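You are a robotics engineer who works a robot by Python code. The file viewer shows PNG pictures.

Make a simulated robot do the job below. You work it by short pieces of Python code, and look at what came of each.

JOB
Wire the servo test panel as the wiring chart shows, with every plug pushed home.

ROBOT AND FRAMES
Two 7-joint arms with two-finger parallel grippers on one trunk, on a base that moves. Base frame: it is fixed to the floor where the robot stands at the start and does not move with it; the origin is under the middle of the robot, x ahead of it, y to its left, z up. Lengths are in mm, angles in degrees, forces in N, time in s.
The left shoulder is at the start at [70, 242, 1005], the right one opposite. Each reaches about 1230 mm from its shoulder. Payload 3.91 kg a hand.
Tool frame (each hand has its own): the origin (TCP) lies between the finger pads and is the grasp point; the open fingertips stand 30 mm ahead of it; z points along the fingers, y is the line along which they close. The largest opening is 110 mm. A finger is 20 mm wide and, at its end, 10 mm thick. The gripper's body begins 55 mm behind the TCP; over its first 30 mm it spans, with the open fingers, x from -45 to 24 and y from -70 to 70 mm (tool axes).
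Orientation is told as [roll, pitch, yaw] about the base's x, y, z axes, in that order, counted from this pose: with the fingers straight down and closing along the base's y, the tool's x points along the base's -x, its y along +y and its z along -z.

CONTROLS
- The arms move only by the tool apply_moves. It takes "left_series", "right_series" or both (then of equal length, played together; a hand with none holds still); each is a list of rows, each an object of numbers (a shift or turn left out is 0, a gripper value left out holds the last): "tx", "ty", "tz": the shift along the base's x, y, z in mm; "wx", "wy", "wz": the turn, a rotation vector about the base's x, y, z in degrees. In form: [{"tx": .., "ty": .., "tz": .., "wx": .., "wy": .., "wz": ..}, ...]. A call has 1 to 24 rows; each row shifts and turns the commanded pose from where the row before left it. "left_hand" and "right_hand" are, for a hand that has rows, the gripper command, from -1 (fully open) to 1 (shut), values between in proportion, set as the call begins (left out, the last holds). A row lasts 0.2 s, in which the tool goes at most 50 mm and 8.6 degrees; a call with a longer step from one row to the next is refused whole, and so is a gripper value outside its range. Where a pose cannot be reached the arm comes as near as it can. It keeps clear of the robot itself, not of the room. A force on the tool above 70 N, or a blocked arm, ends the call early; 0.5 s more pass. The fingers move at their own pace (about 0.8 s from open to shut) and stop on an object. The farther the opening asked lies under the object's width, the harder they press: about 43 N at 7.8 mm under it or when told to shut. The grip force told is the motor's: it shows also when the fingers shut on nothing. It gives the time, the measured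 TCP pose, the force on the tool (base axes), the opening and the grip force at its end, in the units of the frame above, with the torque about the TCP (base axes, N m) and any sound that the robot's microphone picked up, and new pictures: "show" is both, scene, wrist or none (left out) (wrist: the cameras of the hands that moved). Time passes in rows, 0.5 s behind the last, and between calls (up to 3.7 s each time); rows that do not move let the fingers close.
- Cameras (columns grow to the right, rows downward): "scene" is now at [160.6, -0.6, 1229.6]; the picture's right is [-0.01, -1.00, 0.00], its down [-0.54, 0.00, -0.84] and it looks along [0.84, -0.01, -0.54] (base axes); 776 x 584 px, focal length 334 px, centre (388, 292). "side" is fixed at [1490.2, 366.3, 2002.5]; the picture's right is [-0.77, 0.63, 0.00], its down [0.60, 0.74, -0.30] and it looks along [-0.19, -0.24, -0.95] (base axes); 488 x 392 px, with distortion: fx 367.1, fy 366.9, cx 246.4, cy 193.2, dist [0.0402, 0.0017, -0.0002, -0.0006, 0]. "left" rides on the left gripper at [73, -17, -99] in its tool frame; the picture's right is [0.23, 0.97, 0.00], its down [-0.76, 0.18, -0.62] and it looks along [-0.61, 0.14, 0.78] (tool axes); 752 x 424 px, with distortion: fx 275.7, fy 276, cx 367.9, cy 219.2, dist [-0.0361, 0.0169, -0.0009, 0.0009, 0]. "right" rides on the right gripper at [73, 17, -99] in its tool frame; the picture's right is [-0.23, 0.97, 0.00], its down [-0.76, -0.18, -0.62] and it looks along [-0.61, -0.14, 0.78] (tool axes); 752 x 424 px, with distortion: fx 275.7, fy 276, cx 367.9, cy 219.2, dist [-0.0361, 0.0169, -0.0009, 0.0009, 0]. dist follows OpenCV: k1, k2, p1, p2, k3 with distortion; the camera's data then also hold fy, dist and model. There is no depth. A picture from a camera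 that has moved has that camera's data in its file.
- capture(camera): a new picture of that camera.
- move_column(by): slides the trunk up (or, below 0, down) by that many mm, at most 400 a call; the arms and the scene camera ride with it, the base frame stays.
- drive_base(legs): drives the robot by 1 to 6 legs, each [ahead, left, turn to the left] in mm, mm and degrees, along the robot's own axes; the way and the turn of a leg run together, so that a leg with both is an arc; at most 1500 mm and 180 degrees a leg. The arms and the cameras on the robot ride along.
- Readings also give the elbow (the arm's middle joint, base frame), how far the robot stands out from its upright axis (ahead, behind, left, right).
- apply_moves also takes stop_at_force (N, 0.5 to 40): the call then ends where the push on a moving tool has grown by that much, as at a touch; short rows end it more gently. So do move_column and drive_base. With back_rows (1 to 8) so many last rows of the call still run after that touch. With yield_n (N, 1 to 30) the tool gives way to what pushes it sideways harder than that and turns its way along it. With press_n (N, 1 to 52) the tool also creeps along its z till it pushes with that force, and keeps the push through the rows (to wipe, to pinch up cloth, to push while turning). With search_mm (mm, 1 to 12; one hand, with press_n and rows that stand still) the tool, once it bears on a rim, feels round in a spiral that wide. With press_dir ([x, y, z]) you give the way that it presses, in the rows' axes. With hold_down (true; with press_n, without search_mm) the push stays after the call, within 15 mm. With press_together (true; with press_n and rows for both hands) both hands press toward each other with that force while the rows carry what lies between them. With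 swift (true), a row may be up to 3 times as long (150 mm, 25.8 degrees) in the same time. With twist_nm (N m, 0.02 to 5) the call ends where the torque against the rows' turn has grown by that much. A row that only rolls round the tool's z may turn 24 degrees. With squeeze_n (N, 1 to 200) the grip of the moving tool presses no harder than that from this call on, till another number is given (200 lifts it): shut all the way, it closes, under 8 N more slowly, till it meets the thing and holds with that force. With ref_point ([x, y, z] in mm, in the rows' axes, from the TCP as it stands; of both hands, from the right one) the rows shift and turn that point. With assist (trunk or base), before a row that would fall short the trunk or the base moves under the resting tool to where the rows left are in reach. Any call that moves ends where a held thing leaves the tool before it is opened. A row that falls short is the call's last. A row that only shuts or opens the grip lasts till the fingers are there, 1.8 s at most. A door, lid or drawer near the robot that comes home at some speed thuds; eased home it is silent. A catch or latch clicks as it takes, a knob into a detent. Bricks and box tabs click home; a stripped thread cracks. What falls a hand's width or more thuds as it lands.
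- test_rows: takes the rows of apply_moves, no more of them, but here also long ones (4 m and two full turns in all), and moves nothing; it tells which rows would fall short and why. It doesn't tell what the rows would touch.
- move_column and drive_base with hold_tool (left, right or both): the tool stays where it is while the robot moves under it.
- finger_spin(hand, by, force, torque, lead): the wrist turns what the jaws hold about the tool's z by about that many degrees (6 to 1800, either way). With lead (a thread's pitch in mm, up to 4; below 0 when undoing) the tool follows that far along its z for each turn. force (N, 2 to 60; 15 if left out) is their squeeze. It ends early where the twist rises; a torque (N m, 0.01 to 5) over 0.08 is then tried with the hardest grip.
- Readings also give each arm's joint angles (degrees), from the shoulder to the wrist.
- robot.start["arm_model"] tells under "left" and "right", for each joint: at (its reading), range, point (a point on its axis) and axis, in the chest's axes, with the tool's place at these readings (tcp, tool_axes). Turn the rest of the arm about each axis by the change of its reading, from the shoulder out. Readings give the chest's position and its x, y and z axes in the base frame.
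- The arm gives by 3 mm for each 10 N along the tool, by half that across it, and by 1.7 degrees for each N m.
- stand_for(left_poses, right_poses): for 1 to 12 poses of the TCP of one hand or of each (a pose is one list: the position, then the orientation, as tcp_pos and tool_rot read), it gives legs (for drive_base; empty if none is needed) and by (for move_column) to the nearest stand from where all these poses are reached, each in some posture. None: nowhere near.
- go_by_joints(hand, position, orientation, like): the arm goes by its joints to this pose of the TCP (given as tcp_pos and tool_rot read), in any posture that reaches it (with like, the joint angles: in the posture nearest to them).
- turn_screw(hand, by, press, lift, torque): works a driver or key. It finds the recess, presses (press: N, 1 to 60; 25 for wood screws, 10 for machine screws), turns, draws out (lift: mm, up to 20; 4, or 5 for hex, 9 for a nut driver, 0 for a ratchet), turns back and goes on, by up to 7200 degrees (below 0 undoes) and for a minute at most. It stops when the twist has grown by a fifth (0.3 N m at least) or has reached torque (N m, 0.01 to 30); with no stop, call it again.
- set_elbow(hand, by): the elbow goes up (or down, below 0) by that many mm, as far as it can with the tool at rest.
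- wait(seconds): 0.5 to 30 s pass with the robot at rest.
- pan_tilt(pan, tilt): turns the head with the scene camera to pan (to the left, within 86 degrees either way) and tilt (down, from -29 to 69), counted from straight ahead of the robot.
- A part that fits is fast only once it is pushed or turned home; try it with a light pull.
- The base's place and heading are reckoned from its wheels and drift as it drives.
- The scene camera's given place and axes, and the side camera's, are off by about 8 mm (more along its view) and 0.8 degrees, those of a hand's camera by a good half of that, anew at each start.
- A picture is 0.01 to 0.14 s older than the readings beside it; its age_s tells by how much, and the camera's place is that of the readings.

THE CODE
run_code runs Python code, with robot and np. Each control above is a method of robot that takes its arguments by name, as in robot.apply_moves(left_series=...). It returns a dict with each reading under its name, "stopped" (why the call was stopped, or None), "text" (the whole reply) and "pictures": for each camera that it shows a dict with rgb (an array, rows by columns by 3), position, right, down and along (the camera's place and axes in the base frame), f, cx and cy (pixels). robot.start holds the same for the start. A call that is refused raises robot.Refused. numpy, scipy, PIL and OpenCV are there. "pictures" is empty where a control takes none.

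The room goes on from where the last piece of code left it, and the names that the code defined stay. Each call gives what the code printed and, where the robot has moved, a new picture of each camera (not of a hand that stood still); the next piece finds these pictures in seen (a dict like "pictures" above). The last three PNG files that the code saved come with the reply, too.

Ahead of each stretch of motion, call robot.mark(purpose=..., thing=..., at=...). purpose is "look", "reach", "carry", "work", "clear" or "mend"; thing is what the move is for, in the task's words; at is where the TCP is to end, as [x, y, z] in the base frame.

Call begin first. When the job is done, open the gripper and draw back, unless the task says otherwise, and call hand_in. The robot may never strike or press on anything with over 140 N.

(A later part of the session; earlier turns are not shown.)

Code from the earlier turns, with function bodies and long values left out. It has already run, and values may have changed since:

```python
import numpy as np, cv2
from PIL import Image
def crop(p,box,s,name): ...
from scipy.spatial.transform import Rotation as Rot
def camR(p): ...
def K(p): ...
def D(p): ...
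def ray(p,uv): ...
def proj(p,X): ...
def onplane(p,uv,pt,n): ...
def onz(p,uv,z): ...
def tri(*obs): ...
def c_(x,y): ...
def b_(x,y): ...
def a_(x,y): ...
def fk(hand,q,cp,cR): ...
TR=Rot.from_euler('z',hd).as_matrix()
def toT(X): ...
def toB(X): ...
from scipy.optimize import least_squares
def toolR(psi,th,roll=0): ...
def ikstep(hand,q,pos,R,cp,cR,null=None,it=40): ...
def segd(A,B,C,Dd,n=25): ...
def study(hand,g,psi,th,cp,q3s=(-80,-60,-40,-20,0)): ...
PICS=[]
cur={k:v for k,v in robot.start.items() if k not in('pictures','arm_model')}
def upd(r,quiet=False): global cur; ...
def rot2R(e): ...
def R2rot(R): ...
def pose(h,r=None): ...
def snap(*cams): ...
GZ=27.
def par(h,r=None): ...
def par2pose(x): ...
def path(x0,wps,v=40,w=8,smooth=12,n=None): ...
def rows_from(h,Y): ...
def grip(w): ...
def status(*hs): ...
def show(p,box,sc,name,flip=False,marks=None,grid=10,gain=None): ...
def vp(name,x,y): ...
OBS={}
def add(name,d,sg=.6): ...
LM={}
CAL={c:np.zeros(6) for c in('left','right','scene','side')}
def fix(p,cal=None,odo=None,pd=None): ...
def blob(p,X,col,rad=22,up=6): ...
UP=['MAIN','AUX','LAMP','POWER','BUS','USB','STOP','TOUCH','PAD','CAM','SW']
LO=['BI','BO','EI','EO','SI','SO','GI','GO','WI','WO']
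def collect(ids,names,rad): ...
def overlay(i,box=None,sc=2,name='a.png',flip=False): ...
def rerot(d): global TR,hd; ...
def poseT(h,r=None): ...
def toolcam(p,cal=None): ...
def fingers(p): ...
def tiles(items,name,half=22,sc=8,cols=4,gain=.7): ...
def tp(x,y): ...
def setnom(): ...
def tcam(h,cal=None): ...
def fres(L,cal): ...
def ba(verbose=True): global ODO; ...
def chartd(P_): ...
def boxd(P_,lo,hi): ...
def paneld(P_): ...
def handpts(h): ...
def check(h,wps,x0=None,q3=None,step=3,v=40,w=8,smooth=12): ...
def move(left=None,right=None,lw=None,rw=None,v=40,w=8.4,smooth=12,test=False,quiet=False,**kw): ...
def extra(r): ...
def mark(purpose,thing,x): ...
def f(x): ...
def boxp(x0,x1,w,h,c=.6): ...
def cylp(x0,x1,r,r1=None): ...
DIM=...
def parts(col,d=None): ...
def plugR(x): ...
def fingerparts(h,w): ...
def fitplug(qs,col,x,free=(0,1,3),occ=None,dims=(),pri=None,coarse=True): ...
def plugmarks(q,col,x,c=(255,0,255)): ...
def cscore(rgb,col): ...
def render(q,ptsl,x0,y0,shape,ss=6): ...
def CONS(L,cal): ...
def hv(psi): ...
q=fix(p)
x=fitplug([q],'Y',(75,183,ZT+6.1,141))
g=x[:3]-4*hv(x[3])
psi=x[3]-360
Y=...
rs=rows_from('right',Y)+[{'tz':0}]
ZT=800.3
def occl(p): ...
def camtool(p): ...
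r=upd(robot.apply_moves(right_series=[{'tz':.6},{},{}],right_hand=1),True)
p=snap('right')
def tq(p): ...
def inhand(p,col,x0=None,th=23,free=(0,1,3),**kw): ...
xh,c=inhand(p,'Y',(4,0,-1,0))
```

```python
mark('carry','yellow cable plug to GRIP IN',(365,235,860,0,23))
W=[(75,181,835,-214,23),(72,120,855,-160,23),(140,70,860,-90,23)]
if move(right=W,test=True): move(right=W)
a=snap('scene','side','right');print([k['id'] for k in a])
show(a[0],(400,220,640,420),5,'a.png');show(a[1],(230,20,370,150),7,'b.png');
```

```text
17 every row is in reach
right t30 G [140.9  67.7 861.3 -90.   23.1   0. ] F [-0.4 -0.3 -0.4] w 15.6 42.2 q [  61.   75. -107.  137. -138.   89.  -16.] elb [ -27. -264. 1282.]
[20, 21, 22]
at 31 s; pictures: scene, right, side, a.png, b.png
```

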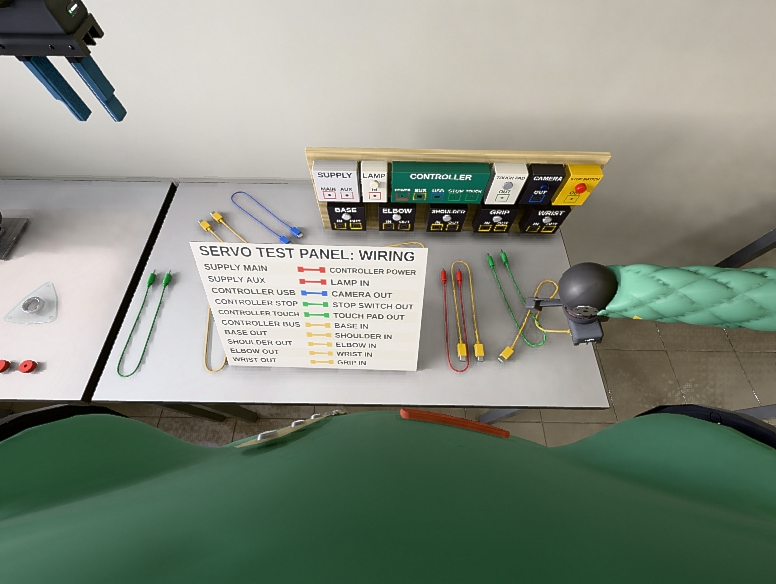

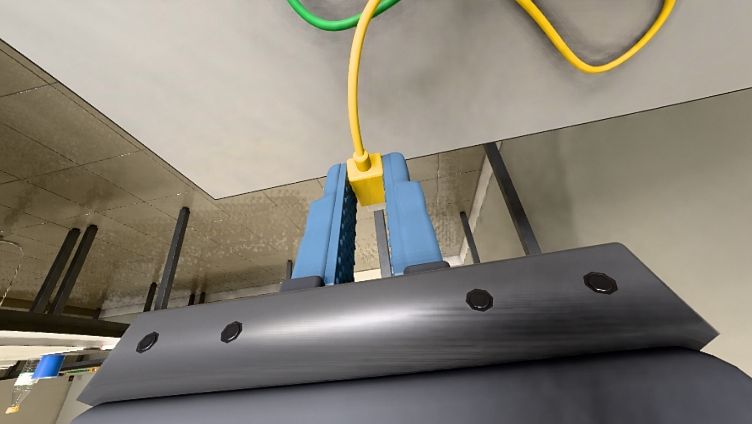

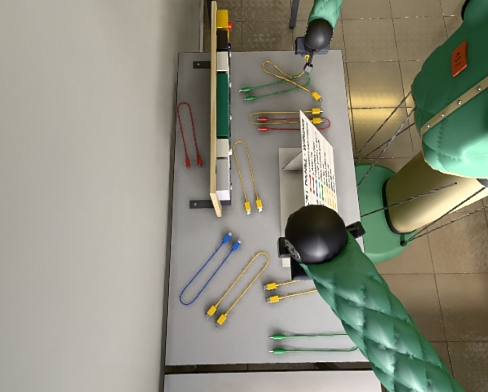

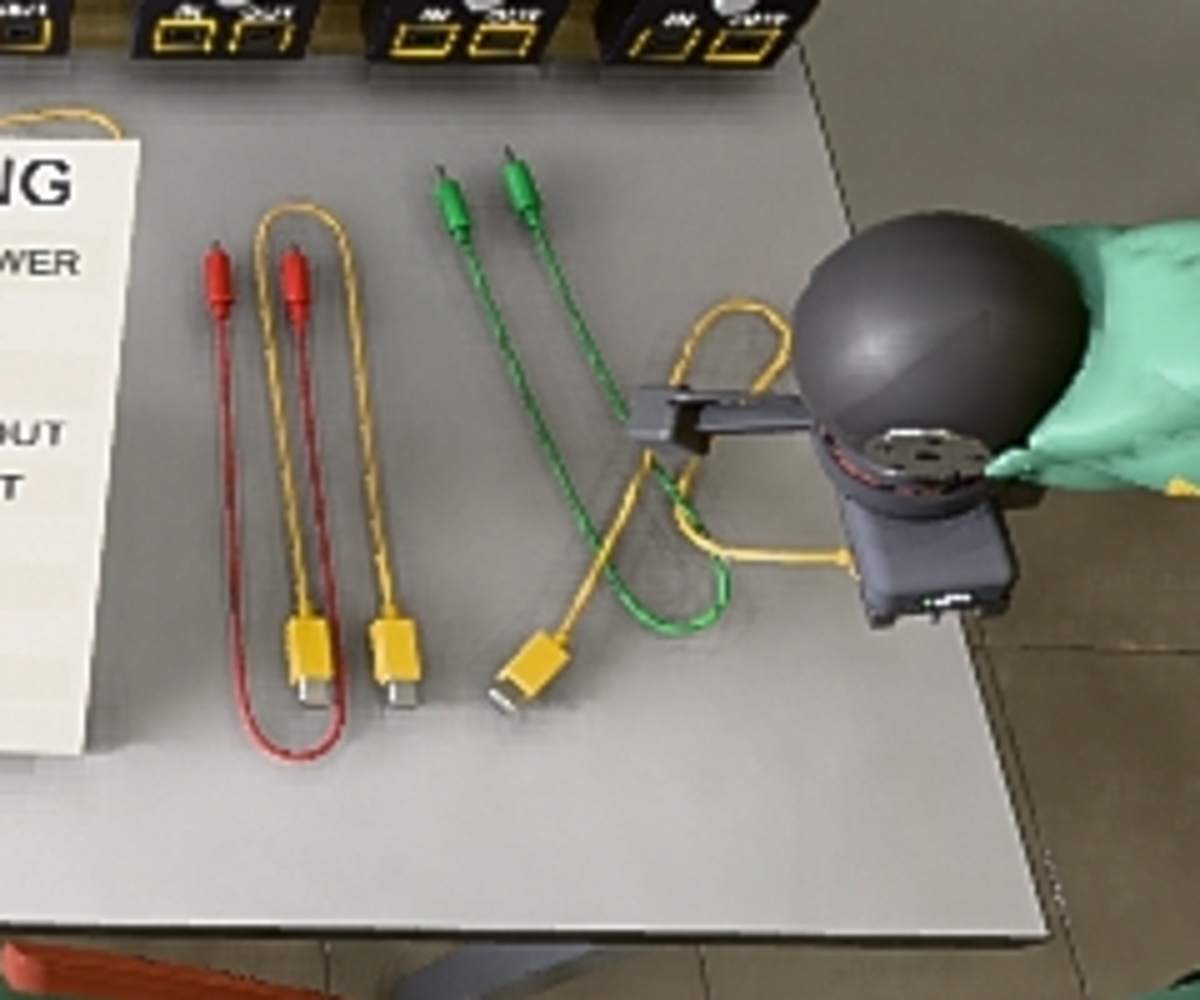

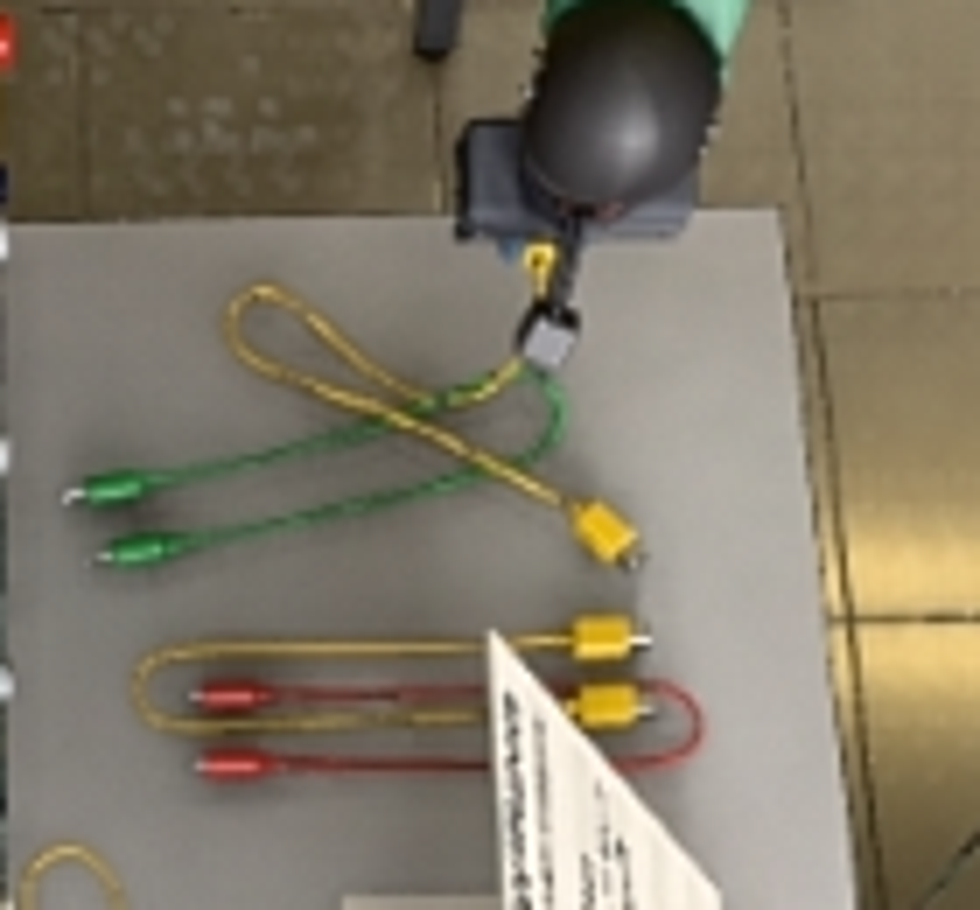

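```python
W=[(250,140,880,-35,23),(335,228,866,-3,23),(366,235,860,0,23)]
if move(right=W,test=True): move(right=W)
a=snap('scene','side','right');p=a[2];print([k['id'] for k in a])
def rect(p,v0,v1,z0,z1,sc=6,U=None,q=None):
    q=q or fix(p);U=UP_ if U is None else U
    vv,zz=np.meshgrid(v1-(np.arange(int((v1-v0)*sc))+.5)/sc,z1-(np.arange(int((z1-z0)*sc))+.5)/sc)
    X=np.stack([np.full(vv.shape,U),vv,zz],-1).reshape(-1,3);Y=(X-q['position'])@camR(q);x=Y[:,:2]/Y[:,2:];r2=(x**2).sum(1);k=D(q)
    f=1+k[0]*r2+k[1]*r2**2;xd=x[:,0]*f+2*k[2]*x[:,0]*x[:,1]+k[3]*(r2+2*x[:,0]**2);yd=x[:,1]*f+k[2]*(r2+2*x[:,1]**2)+2*k[3]*x[:,0]*x[:,1]
    return cv2.remap(p['rgb'],(xd*q['f']+q['cx']).reshape(vv.shape).astype(np.float32),(yd*q.get('fy',q['f'])+q['cy']).reshape(vv.shape).astype(np.float32),cv2.INTER_CUBIC)
UP_=425.6
Image.fromarray(rect(p,30,400,820,900,4.2)).save('b.png')
show(p,(250,100,520,300),5,'a.png',True,gain=.7,marks=[(proj(fix(p),[LM[n] for n in('GI','GO')]),(255,0,255))]);
```

```text
13 every row is in reach
right t35 G [366.2 235.9 856.1  -0.3  22.9  -0.2] F [ 0.8 -0.3 -0.1] w 15.6 43.0 q [  74.   58. -113.  124. -145.   62.  -94.] elb [ 125. -191. 1277.]
[23, 24, 25]
at 35 s; pictures: scene, right, side, b.png, a.png
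```

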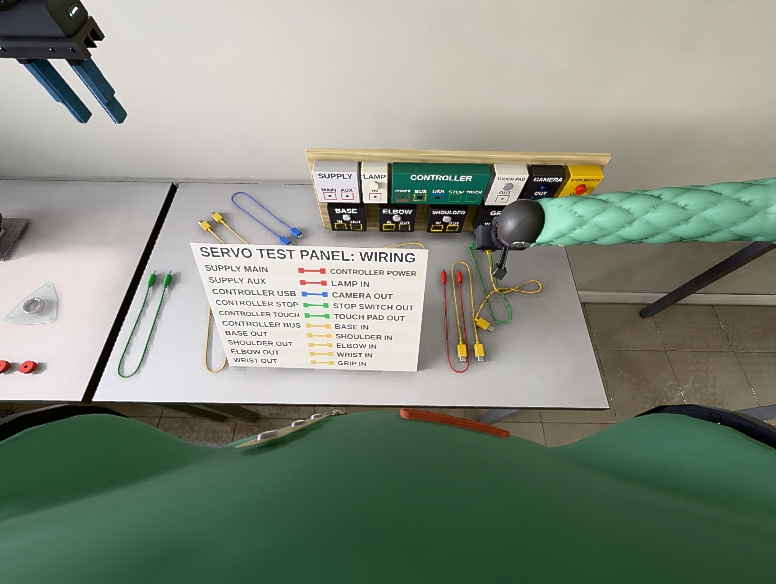

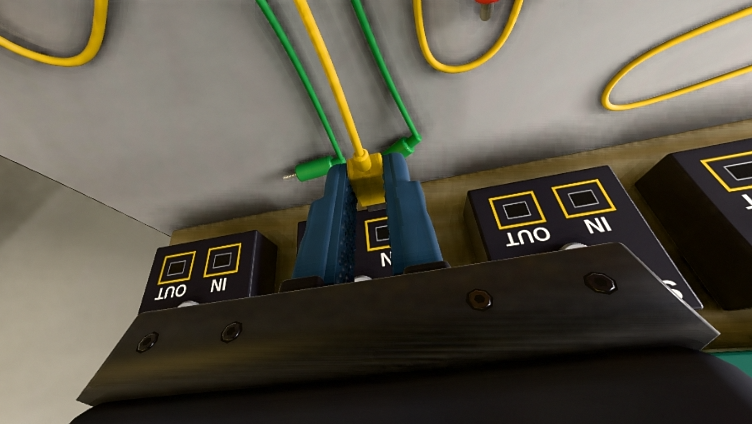

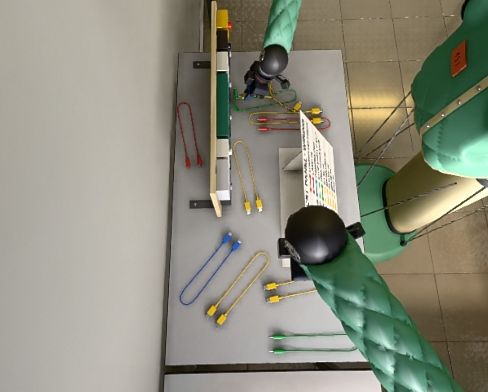

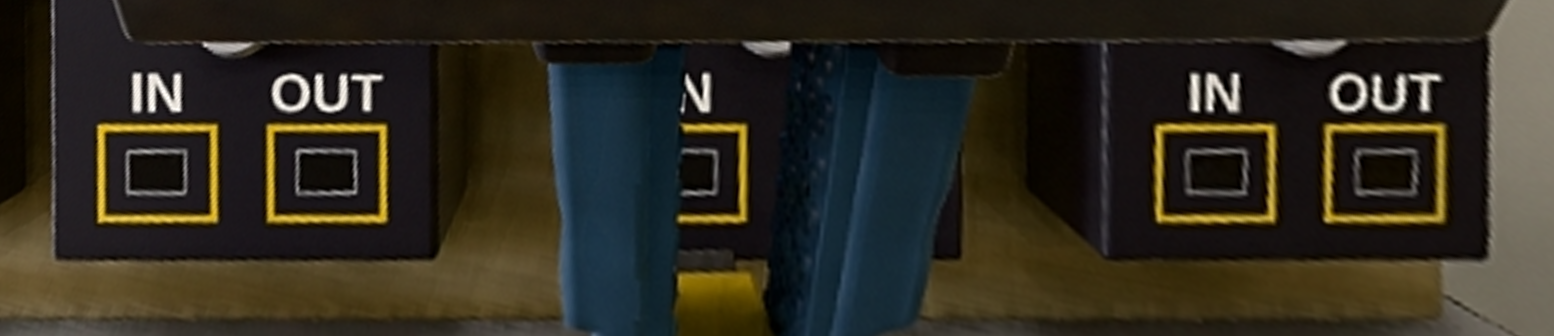

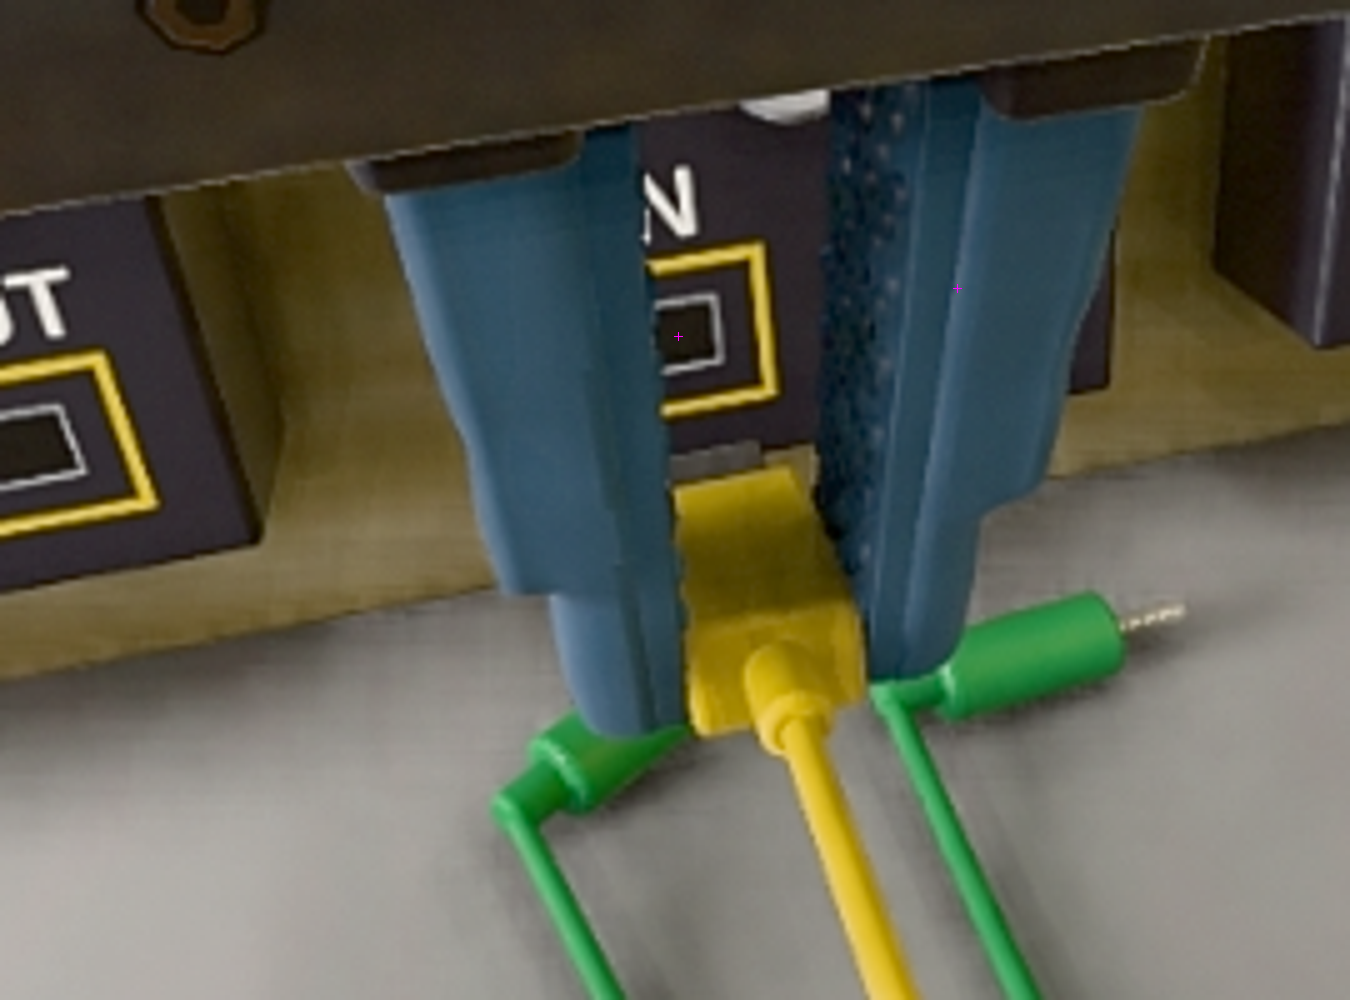

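```python
print(camtool(p)[0],poseT('right')[0],cur['chest position'])
s2=snap('right');print(camtool(s2)[0],seen['right']['position']-s2['position'])
def sockc(p,n,q=None,c0=None,ret=False):
    """centre of a yellow socket frame in the rectified picture"""
    v,z=(LM[n][1:] if c0 is None else c0);sc=8;a=rect(p,v-21,v+21,z-19,z+19,sc,q=q);m=np.clip(cscore(a,'Y'),0,None)
    T=np.zeros((int(26*sc),int(31*sc)),np.float32);w,h=13.4*sc,10.9*sc;cy,cx=(np.array(T.shape)-1)/2
    yy,xx=np.mgrid[:T.shape[0],:T.shape[1]];d=np.maximum(abs(xx-cx)-w,abs(yy-cy)-h);T=np.exp(-(d/(.9*sc))**2).astype(np.float32)
    R=cv2.matchTemplate(m.astype(np.float32),T,cv2.TM_CCOEFF_NORMED);iy,ix=np.unravel_index(R.argmax(),R.shape)
    return np.array([v+21-(ix+cx+.5)/sc,z+19-(iy+cy+.5)/sc]),float(R.max())
for n in('SI','SO','GI','WI','WO'):print(n,LM[n],*sockc(p,n))
show(a[0],(420,220,600,380),6,'a.png');show(a[1],(220,30,350,145),8,'b.png');
```

```text
[356.4 236.9 880.8] [355.7 236.  881. ] [714.0, 387.7, 1379.5]
[356.4 236.9 880.8] [0. 0. 0.]
SI [425.6 361.6 858.8] [362.5 858.7] 0.9379489421844482
SO [425.7 320.5 858.8] [322.2 858.7] 0.9456478953361511
GI [425.6 235.1 858.8] [236.5 858.7] 0.6026426553726196
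WI [425.6 110.1 858.8] [110.6 858.7] 0.9261263608932495
WO [425.7  68.4 858.8] [ 70.3 858.7] 0.9101903438568115
at 35 s; pictures: a.png, b.png
```

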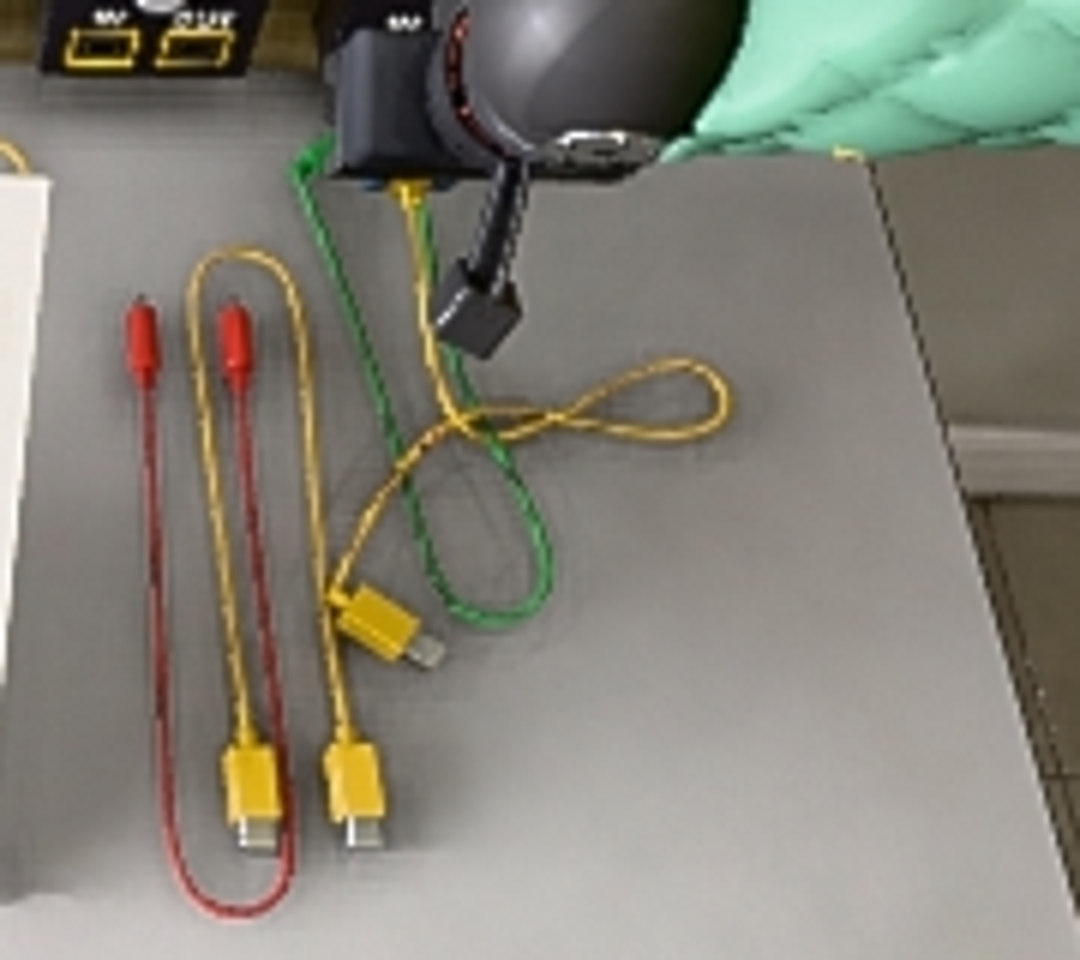

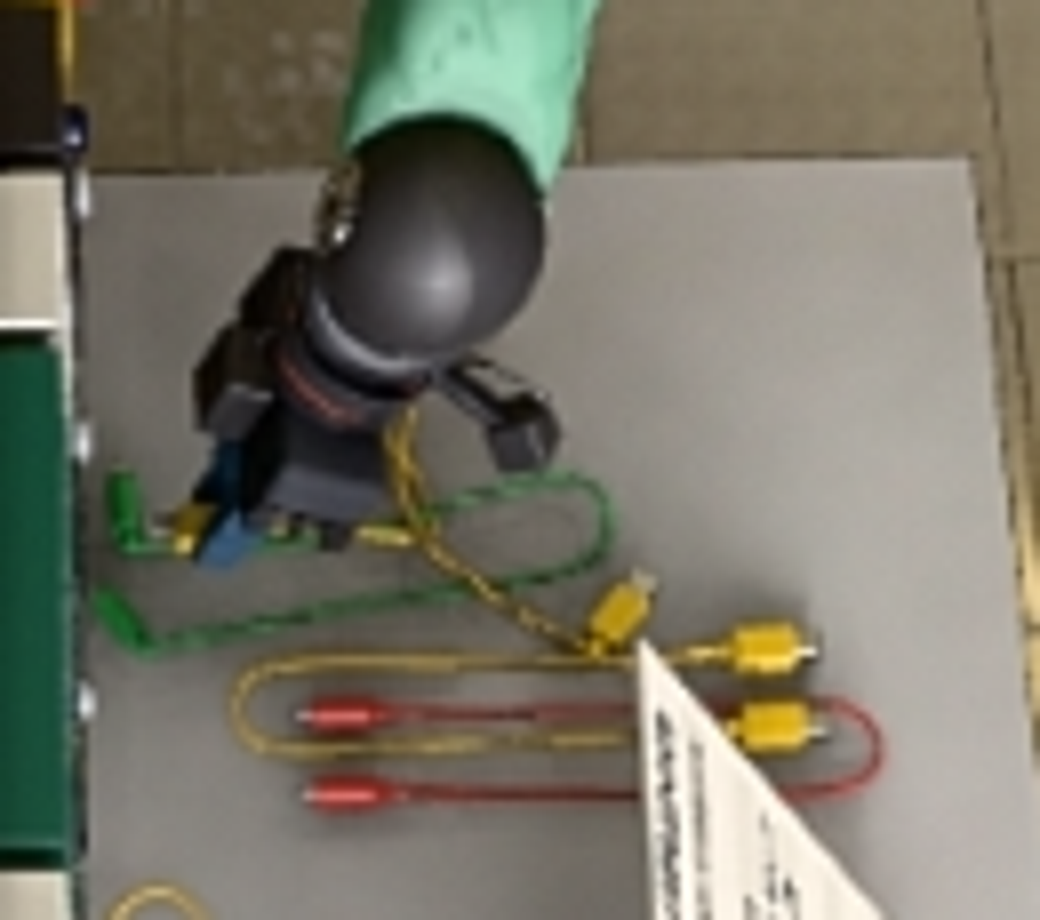

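```python
for n in('SI','SO','WI','WO'):
    c,_=sockc(p,n);OBS[(p['id'],n)]=(proj(fix(p),[UP_,*c])[0],.7)
VM=dict(WO=0,WI=40,GO=125,GI=165,SO=250,SI=290,EO=375,EI=415,BO=500,BI=540)
_C1=CONS
def CONS(L,cal):
    e=np.array([L[n][1]-VM[n] for n in VM]);return np.r_[_C1(L,cal),(e-e.mean())/.3]
ba(False)
for n in LO+UP:print(n,np.round(LM[n],1).tolist(),end='; ')
print({c:np.round(v,2).tolist() for c,v in CAL.items()})
SOCK={n:LM[n].copy() for n in LO+UP}
for n in VM:SOCK[n]=np.array([np.mean([LM[k][0] for k in LO]),np.mean([LM[k][1]-VM[k] for k in VM])+VM[n],np.mean([LM[k][2] for k in LO])])
def locate(p,names,verbose=True):
    """shift of the panel as this picture sees it"""
    q=fix(p);ob=[]
    for n in names:
        c,sc=sockc(p,n,c0=SOCK[n][1:])
        if sc>.75:ob.append((n,proj(q,[UP_,*c])[0]))
    f=lambda d:np.r_[np.concatenate([(proj(q,SOCK[n]+d)[0]-uv)/.3 for n,uv in ob]),d/1.5]
    r=least_squares(f,np.zeros(3))
    if verbose:print('panel shift',np.round(r.x,2).tolist(),[n for n,_ in ob],'rms px %.2f'%(np.std(r.fun[:-3])*.3))
    return r.x
def plugworld(p,xh,th=23):
    t,R=camtool(p);Rl=R@toolR(0,th).T;g=t+GZ*R[:,2];return g+Rl@xh[:3],Rl@plugR(xh)
def offset(p,col,xh,n,d):
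    c,R=plugworld(p,xh);tip=c+R[:,0]*(DIM[col]['L']/2+DIM[col]['nl']);e=SOCK[n]+d-tip
    print('tip',tip,'socket-tip',np.round(e,2).tolist(),'plug ypr',Rot.from_matrix(R).as_euler('ZYX',degrees=True));return e
xh,c=inhand(p,'Y',(4,0,-.6,0));print(xh)
d=locate(p,LO[4:]);e=offset(p,'Y',xh,'GI',d)
```

```text
BI [425.0, 611.4, 859.1]; BO [424.9, 571.4, 859.1]; EI [425.0, 486.6, 859.1]; EO [425.0, 446.4, 859.2]; SI [424.9, 361.8, 859.1]; SO [425.0, 321.6, 859.2]; GI [424.9, 236.5, 859.2]; GO [425.0, 196.4, 859.2]; WI [424.9, 111.5, 859.1]; WO [425.0, 71.5, 859.2]; MAIN [424.9, 623.1, 969.2]; AUX [424.9, 583.3, 969.3]; LAMP [424.9, 518.8, 969.2]; POWER [425.0, 456.1, 969.2]; BUS [425.0, 416.1, 969.2]; USB [425.0, 376.0, 969.3]; STOP [424.9, 335.9, 969.2]; TOUCH [425.0, 295.9, 969.2]; PAD [425.0, 226.1, 969.2]; CAM [424.9, 145.7, 969.2]; SW [425.0, 65.4, 969.2]; {'left': [-1.7, -2.63, 3.63, -0.58, -0.06, -0.03], 'right': [-2.32, 0.17, 6.09, -0.45, 0.58, -0.03], 'scene': [0.13, 2.63, 7.65, -0.26, 0.67, -0.14], 'side': [-4.14, 2.34, -7.79, -0.12, -0.04, 1.33]}
[ 2.8 -0.2 -0.6 -0.1  0.   0. ]
panel shift [-0.44, 0.36, 0.19] ['SI', 'SO', 'WI', 'WO'] rms px 0.07
tip [396.3 236.6 855.4] socket-tip [28.19, 0.25, 3.93] plug ypr [-0.3  0.2 -0.2]
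at 35 s; pictures: none, as the robot has not moved
```

```python
def trow(d,w=(0,0,0)):
    d=TR@np.array(d,float);w=TR@np.array(w,float);return {k:round(float(v),3) for k,v in zip(('tx','ty','tz','wx','wy','wz'),np.r_[d,w])}
def rel(h,ds,hand=None,quiet=False,**kw):
    a={h+'_series':[trow(d[:3],d[3:] if len(d)>3 else(0,0,0)) for d in ds]}
    if hand is not None:a[h+'_hand']=grip(hand)
    r=upd(robot.apply_moves(**a,**kw),True);extra(r)
    if not quiet:status(h)
    return r
UP_=425.
mark('work','yellow cable plug into GRIP IN',(408,236,860,0,23))
rel('right',[(8,e[1],e[2]*.6),(10,0,e[2]*.4),(6.2,0,0)])
p=snap('right');xh,c=inhand(p,'Y',(3,0,-.6,0));print(xh);d=locate(p,LO[4:]);e=offset(p,'Y',xh,'GI',d)
def sockmarks(q,n,d,col='Y'):
    w,h=DIM[col]['nw']/2+.7,DIM[col]['nh']/2+.7
    return [(proj(q,SOCK[n]+d+np.array([(0,w,h),(0,-w,h),(0,-w,-h),(0,w,-h),(0,w,h)])),(0,255,255),1)]
show(p,(310,140,440,250),9,'a.png',True,gain=.6,marks=plugmarks(c,'Y',xh)+sockmarks(fix(p),'GI',d));
```

```text
right t36 G [390.8 236.7 862.2  -0.3  22.8  -0.2] F [ 0.3 -0.3 -1. ] w 15.6 43.0 q [  76.   57. -113.  122. -142.   62.  -95.] elb [ 136. -181. 1283.]
[ 2.7 -0.  -0.6  0.2  0.   0. ]
panel shift [-0.88, 0.05, -0.53] ['SI', 'SO', 'WI', 'WO'] rms px 0.21
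tip [419.3 236.9 860.9] socket-tip [4.74, -0.32, -2.25] plug ypr [-0.1  0.2 -0.1]
at 37 s; pictures: scene, right, side, a.png
```

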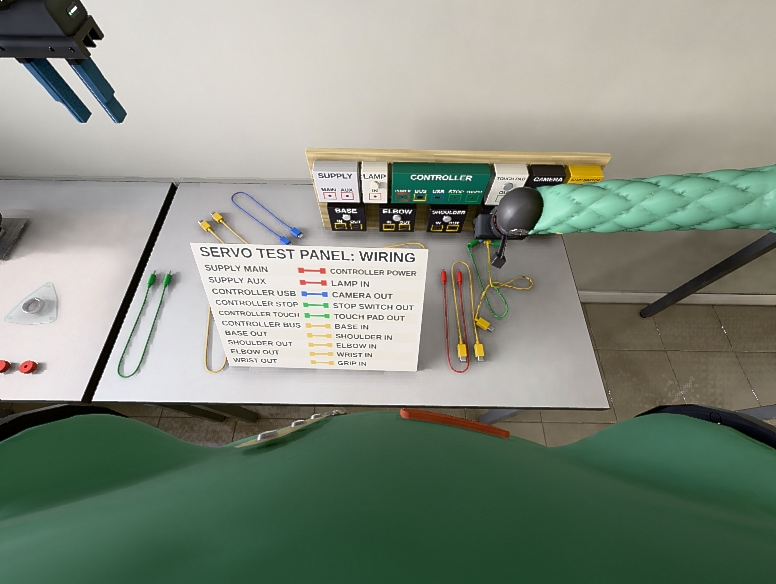

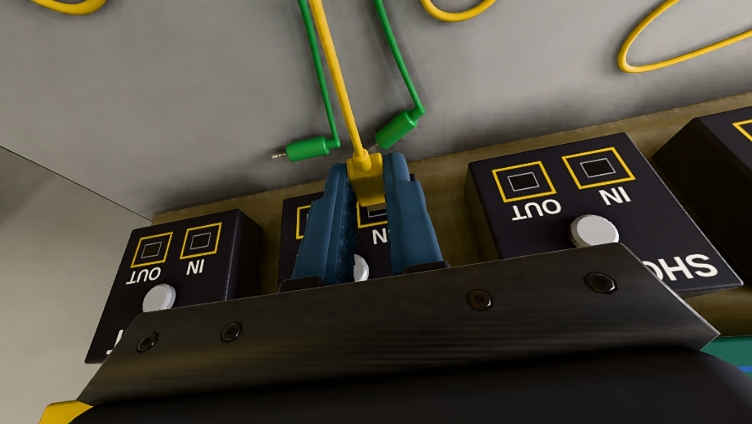

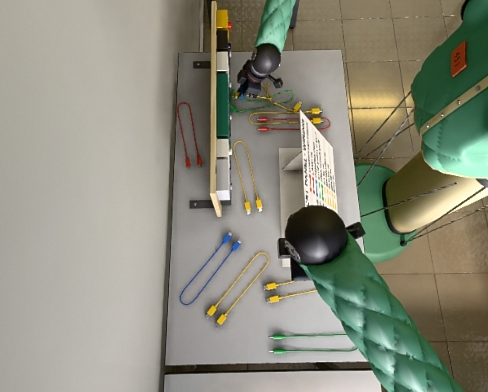

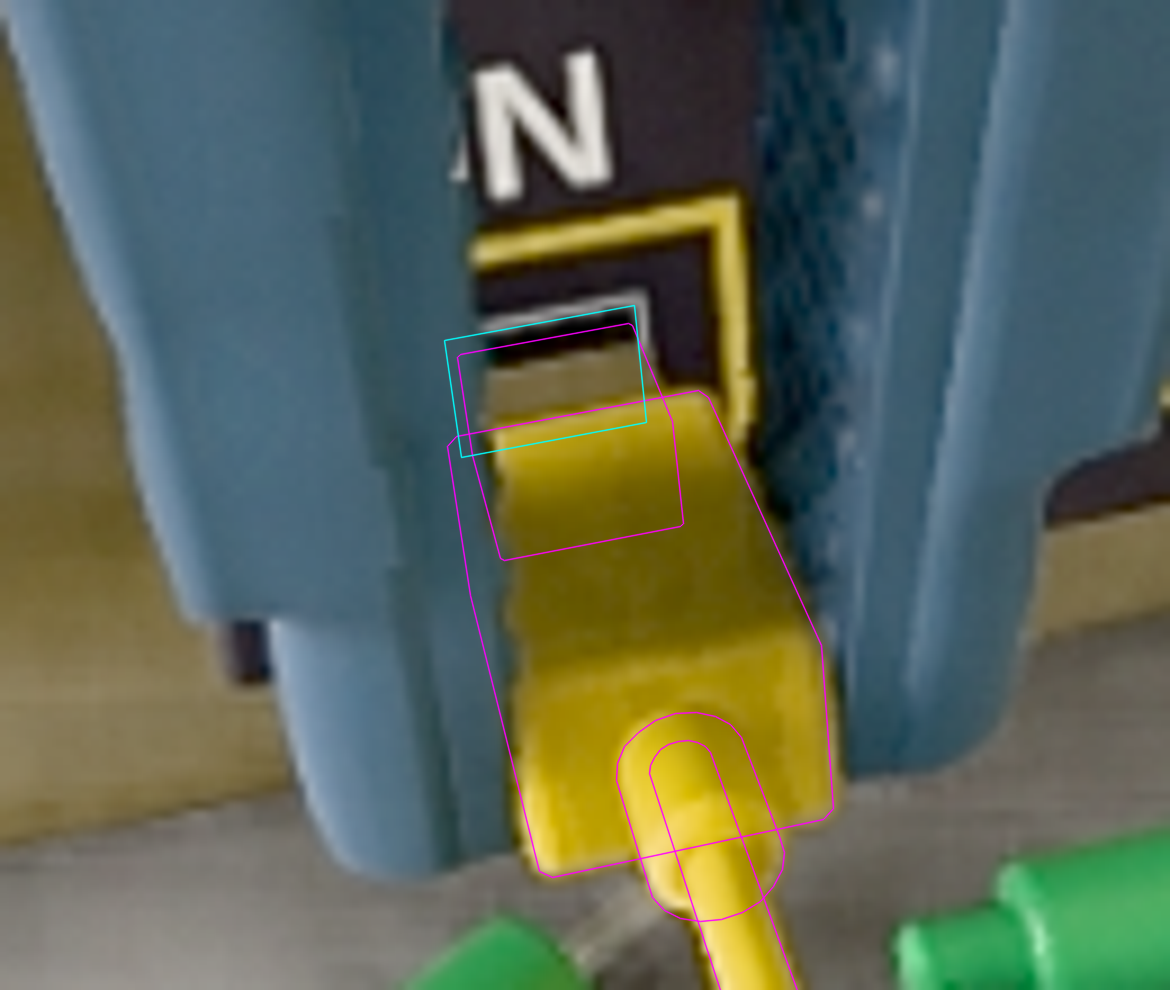

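```python
g0=par('right')
r=rel('right',[(.8,e[1],e[2])]+[(2,0,0)]*11,stop_at_force=18);print(par('right')-g0,r['right_ft_torque'])
p=snap('right');xh,c=inhand(p,'Y',(3,0,-.6,0));print(xh);d=locate(p,LO[4:]);e=offset(p,'Y',xh,'GI',d)
show(p,(310,140,440,250),9,'a.png',True,gain=.6,marks=plugmarks(c,'Y',xh)+sockmarks(fix(p),'GI',d));
```

```text
>> heard: snap
right t40 G [409.  236.7 861.4  -0.3  22.3  -0.3] F [-15.2  -0.4   0.7] w 15.6 42.7 q [  76.   56. -112.  119. -140.   61.  -97.] elb [ 146. -178. 1285.]
[18.3  0.  -0.8  0.1 -0.5 -0.1] [0.13, 0.19, 0.03]
[ 2.5  0.  -0.6  0.6  0.   0. ]
panel shift [0.07, -0.37, 0.03] ['SI', 'SO', 'WI', 'WO'] rms px 0.26
tip [438.  236.3 859.9] socket-tip [-12.93, -0.19, -0.71] plug ypr [ 0.3  0.8 -0. ]
at 41 s; pictures: scene, right, side, a.png
```

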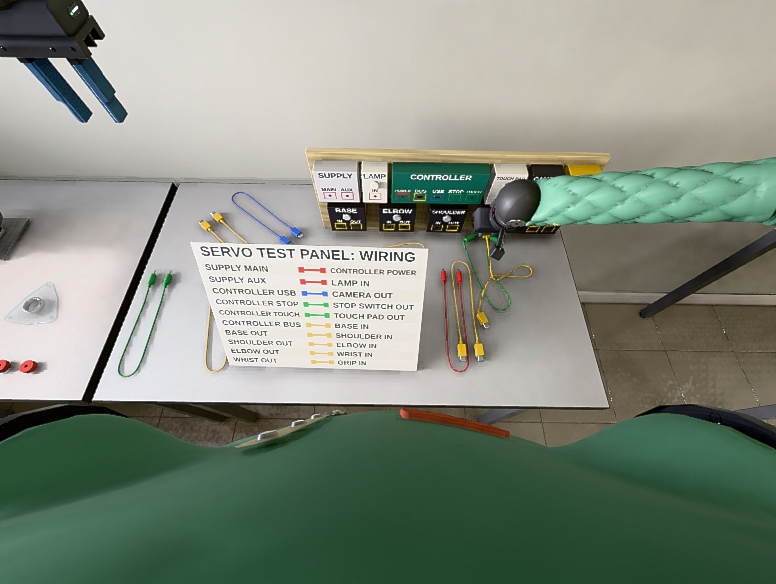

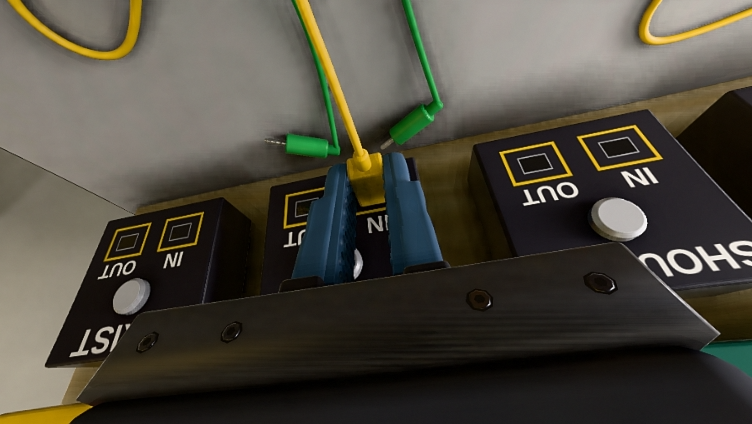

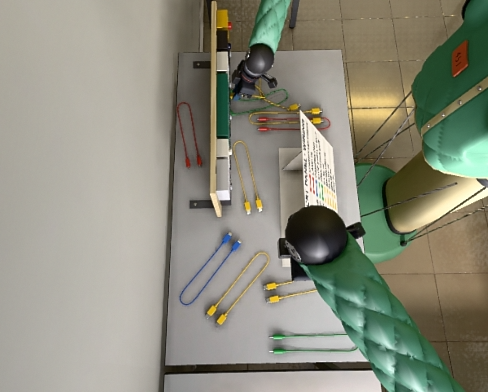

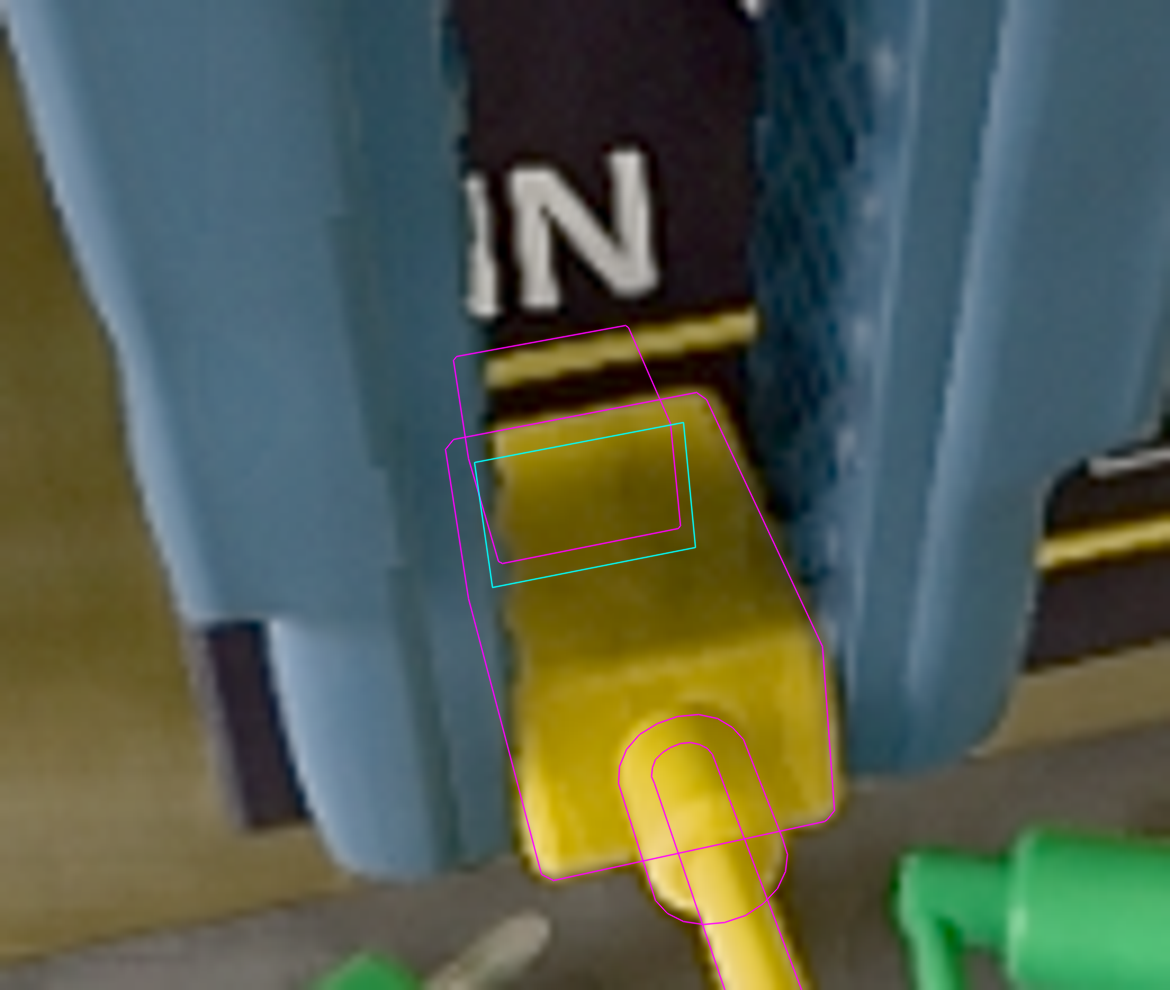

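```python
a=snap('scene','side');print([k['id'] for k in a])
X=onz(fix(a[0]),(483,319),808);print(X)
for roll in(0,90):
    print(roll,fitplug([fix(k) for k in a],'Y',(X[0],X[1],806.4+roll/45,-150,0,roll)))
show(a[0],(430,230,570,380),7,'a.png');show(a[1],(230,60,340,140),10,'b.png');
```

```text
[29, 30]
[190.  254.9 808. ]
0 [ 194.   257.2  806.4 -163.1    0.     0. ]
90 [ 193.5  258.   808.4 -164.5    0.    90. ]
at 43 s; pictures: a.png, b.png
```

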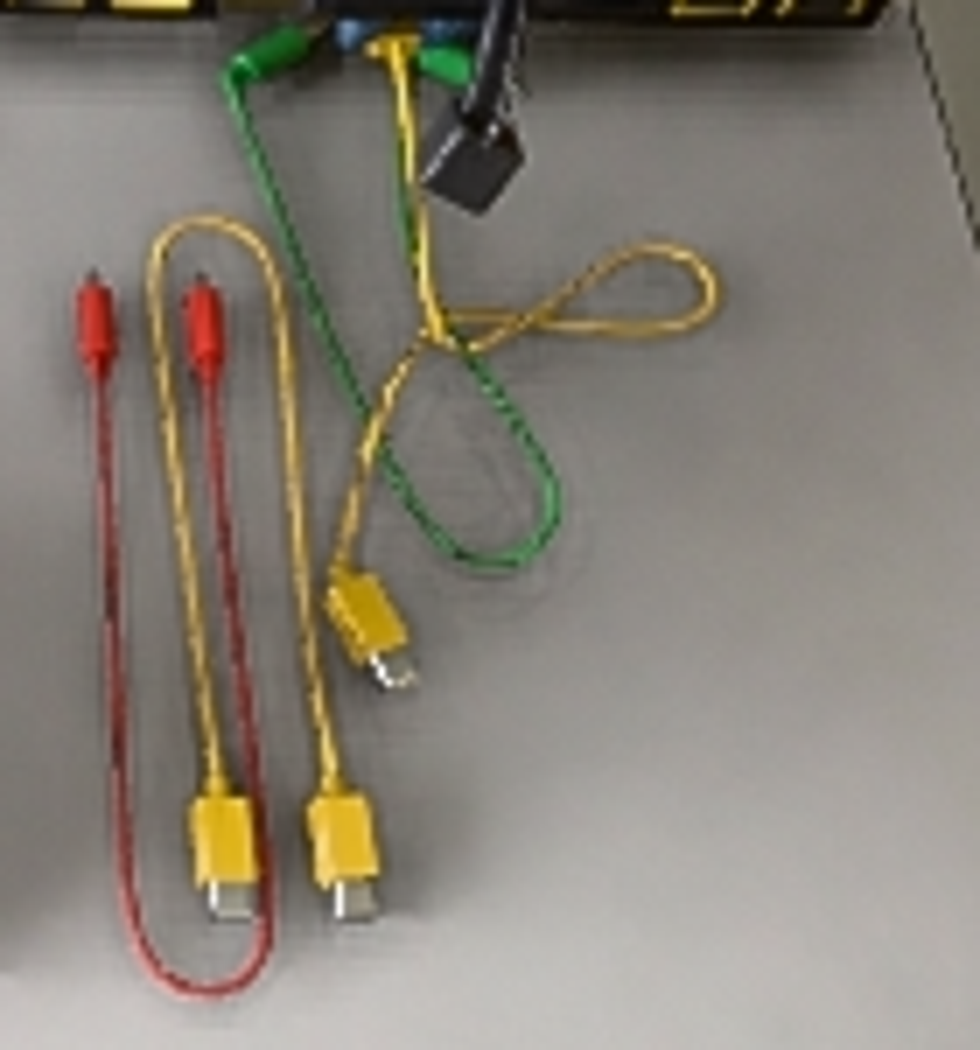

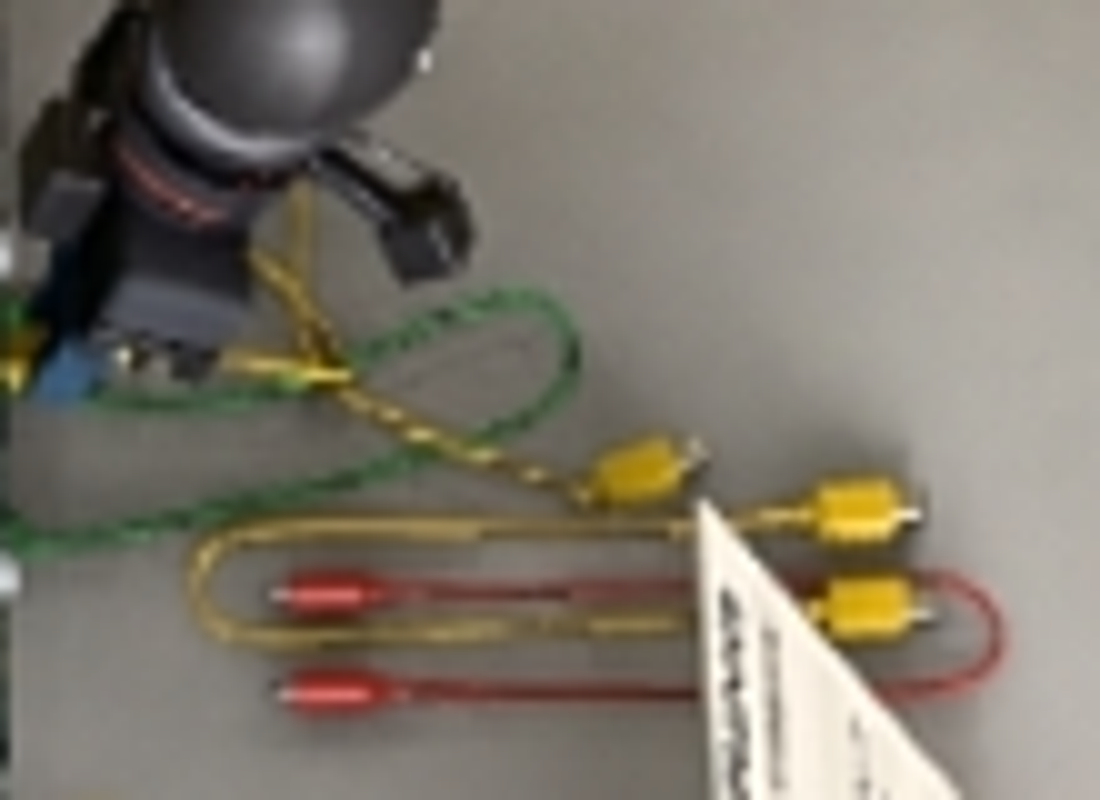

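```python
def release(h,w=30,unload=2.5):
    return rel(h,[(-unload,0,0),(0,0,0)],hand=w,quiet=True)
W=[(385,236,895,0,23),(290,190,900,-70,23),(225,215,880,-135,23),(197,258,852,-163,23)]
check('right',W,step=4)
mark('clear','plug in GRIP IN',W[0]);release('right',32);status('right')
mark('reach','yellow cable plug for WRIST OUT',(197,258,808,-163,23))
move(right=W)
p=snap('right');print(p['id'])
show(p,(260,40,480,220),6,'a.png',True);
```

```text
2 [370. 229. 896. -11.  23.   0.] [  77.   57. -112.  125. -140.   68.  -85.] 19 125 35 163 111
6 [328. 208. 898. -42.  23.   0.] [  77.   56. -112.  127. -137.   82.  -54.] 17 93 50 141 129
10 [287. 191. 899. -73.  23.   0.] [  77.   55. -112.  127. -128.   90.  -25.] 17 90 77 134 131
14 [ 255.  203.  889. -105.   23.    0.] [  76.   53. -112.  125. -115.   92.    4.] 19 83 90 123 114
18 [ 224.  217.  879. -136.   23.    0.] [  76.   53. -112.  124. -105.   87.   31.] 20 95 66 132 104
22 [ 197.  258.  852. -163.   23.    0.] [  73.   52. -112.  122.  -99.   79.   56.] 22 85 70 121 104
min: joint margin, hand-chart, hand-panel, forearm-chart, forearm-panel [ 16  82  18 121  80]
right t44 G [410.4 235.5 861.8   0.3  22.8  -0.2] F [-0.1  0.1 -0.3] w 31.5 0.0 q [  76.   56. -112.  119. -140.   60.  -97.] elb [ 143. -179. 1288.]
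right t48 G [ 197.4  257.6  850.6 -163.4   23.4    0.1] F [-0.2 -0.1  0.1] w 31.5 0.1 q [  53.   55.  -88.  123. -105.   92.   54.] elb [  97. -171. 1174.]
31
at 48 s; pictures: scene, right, side, a.png
```

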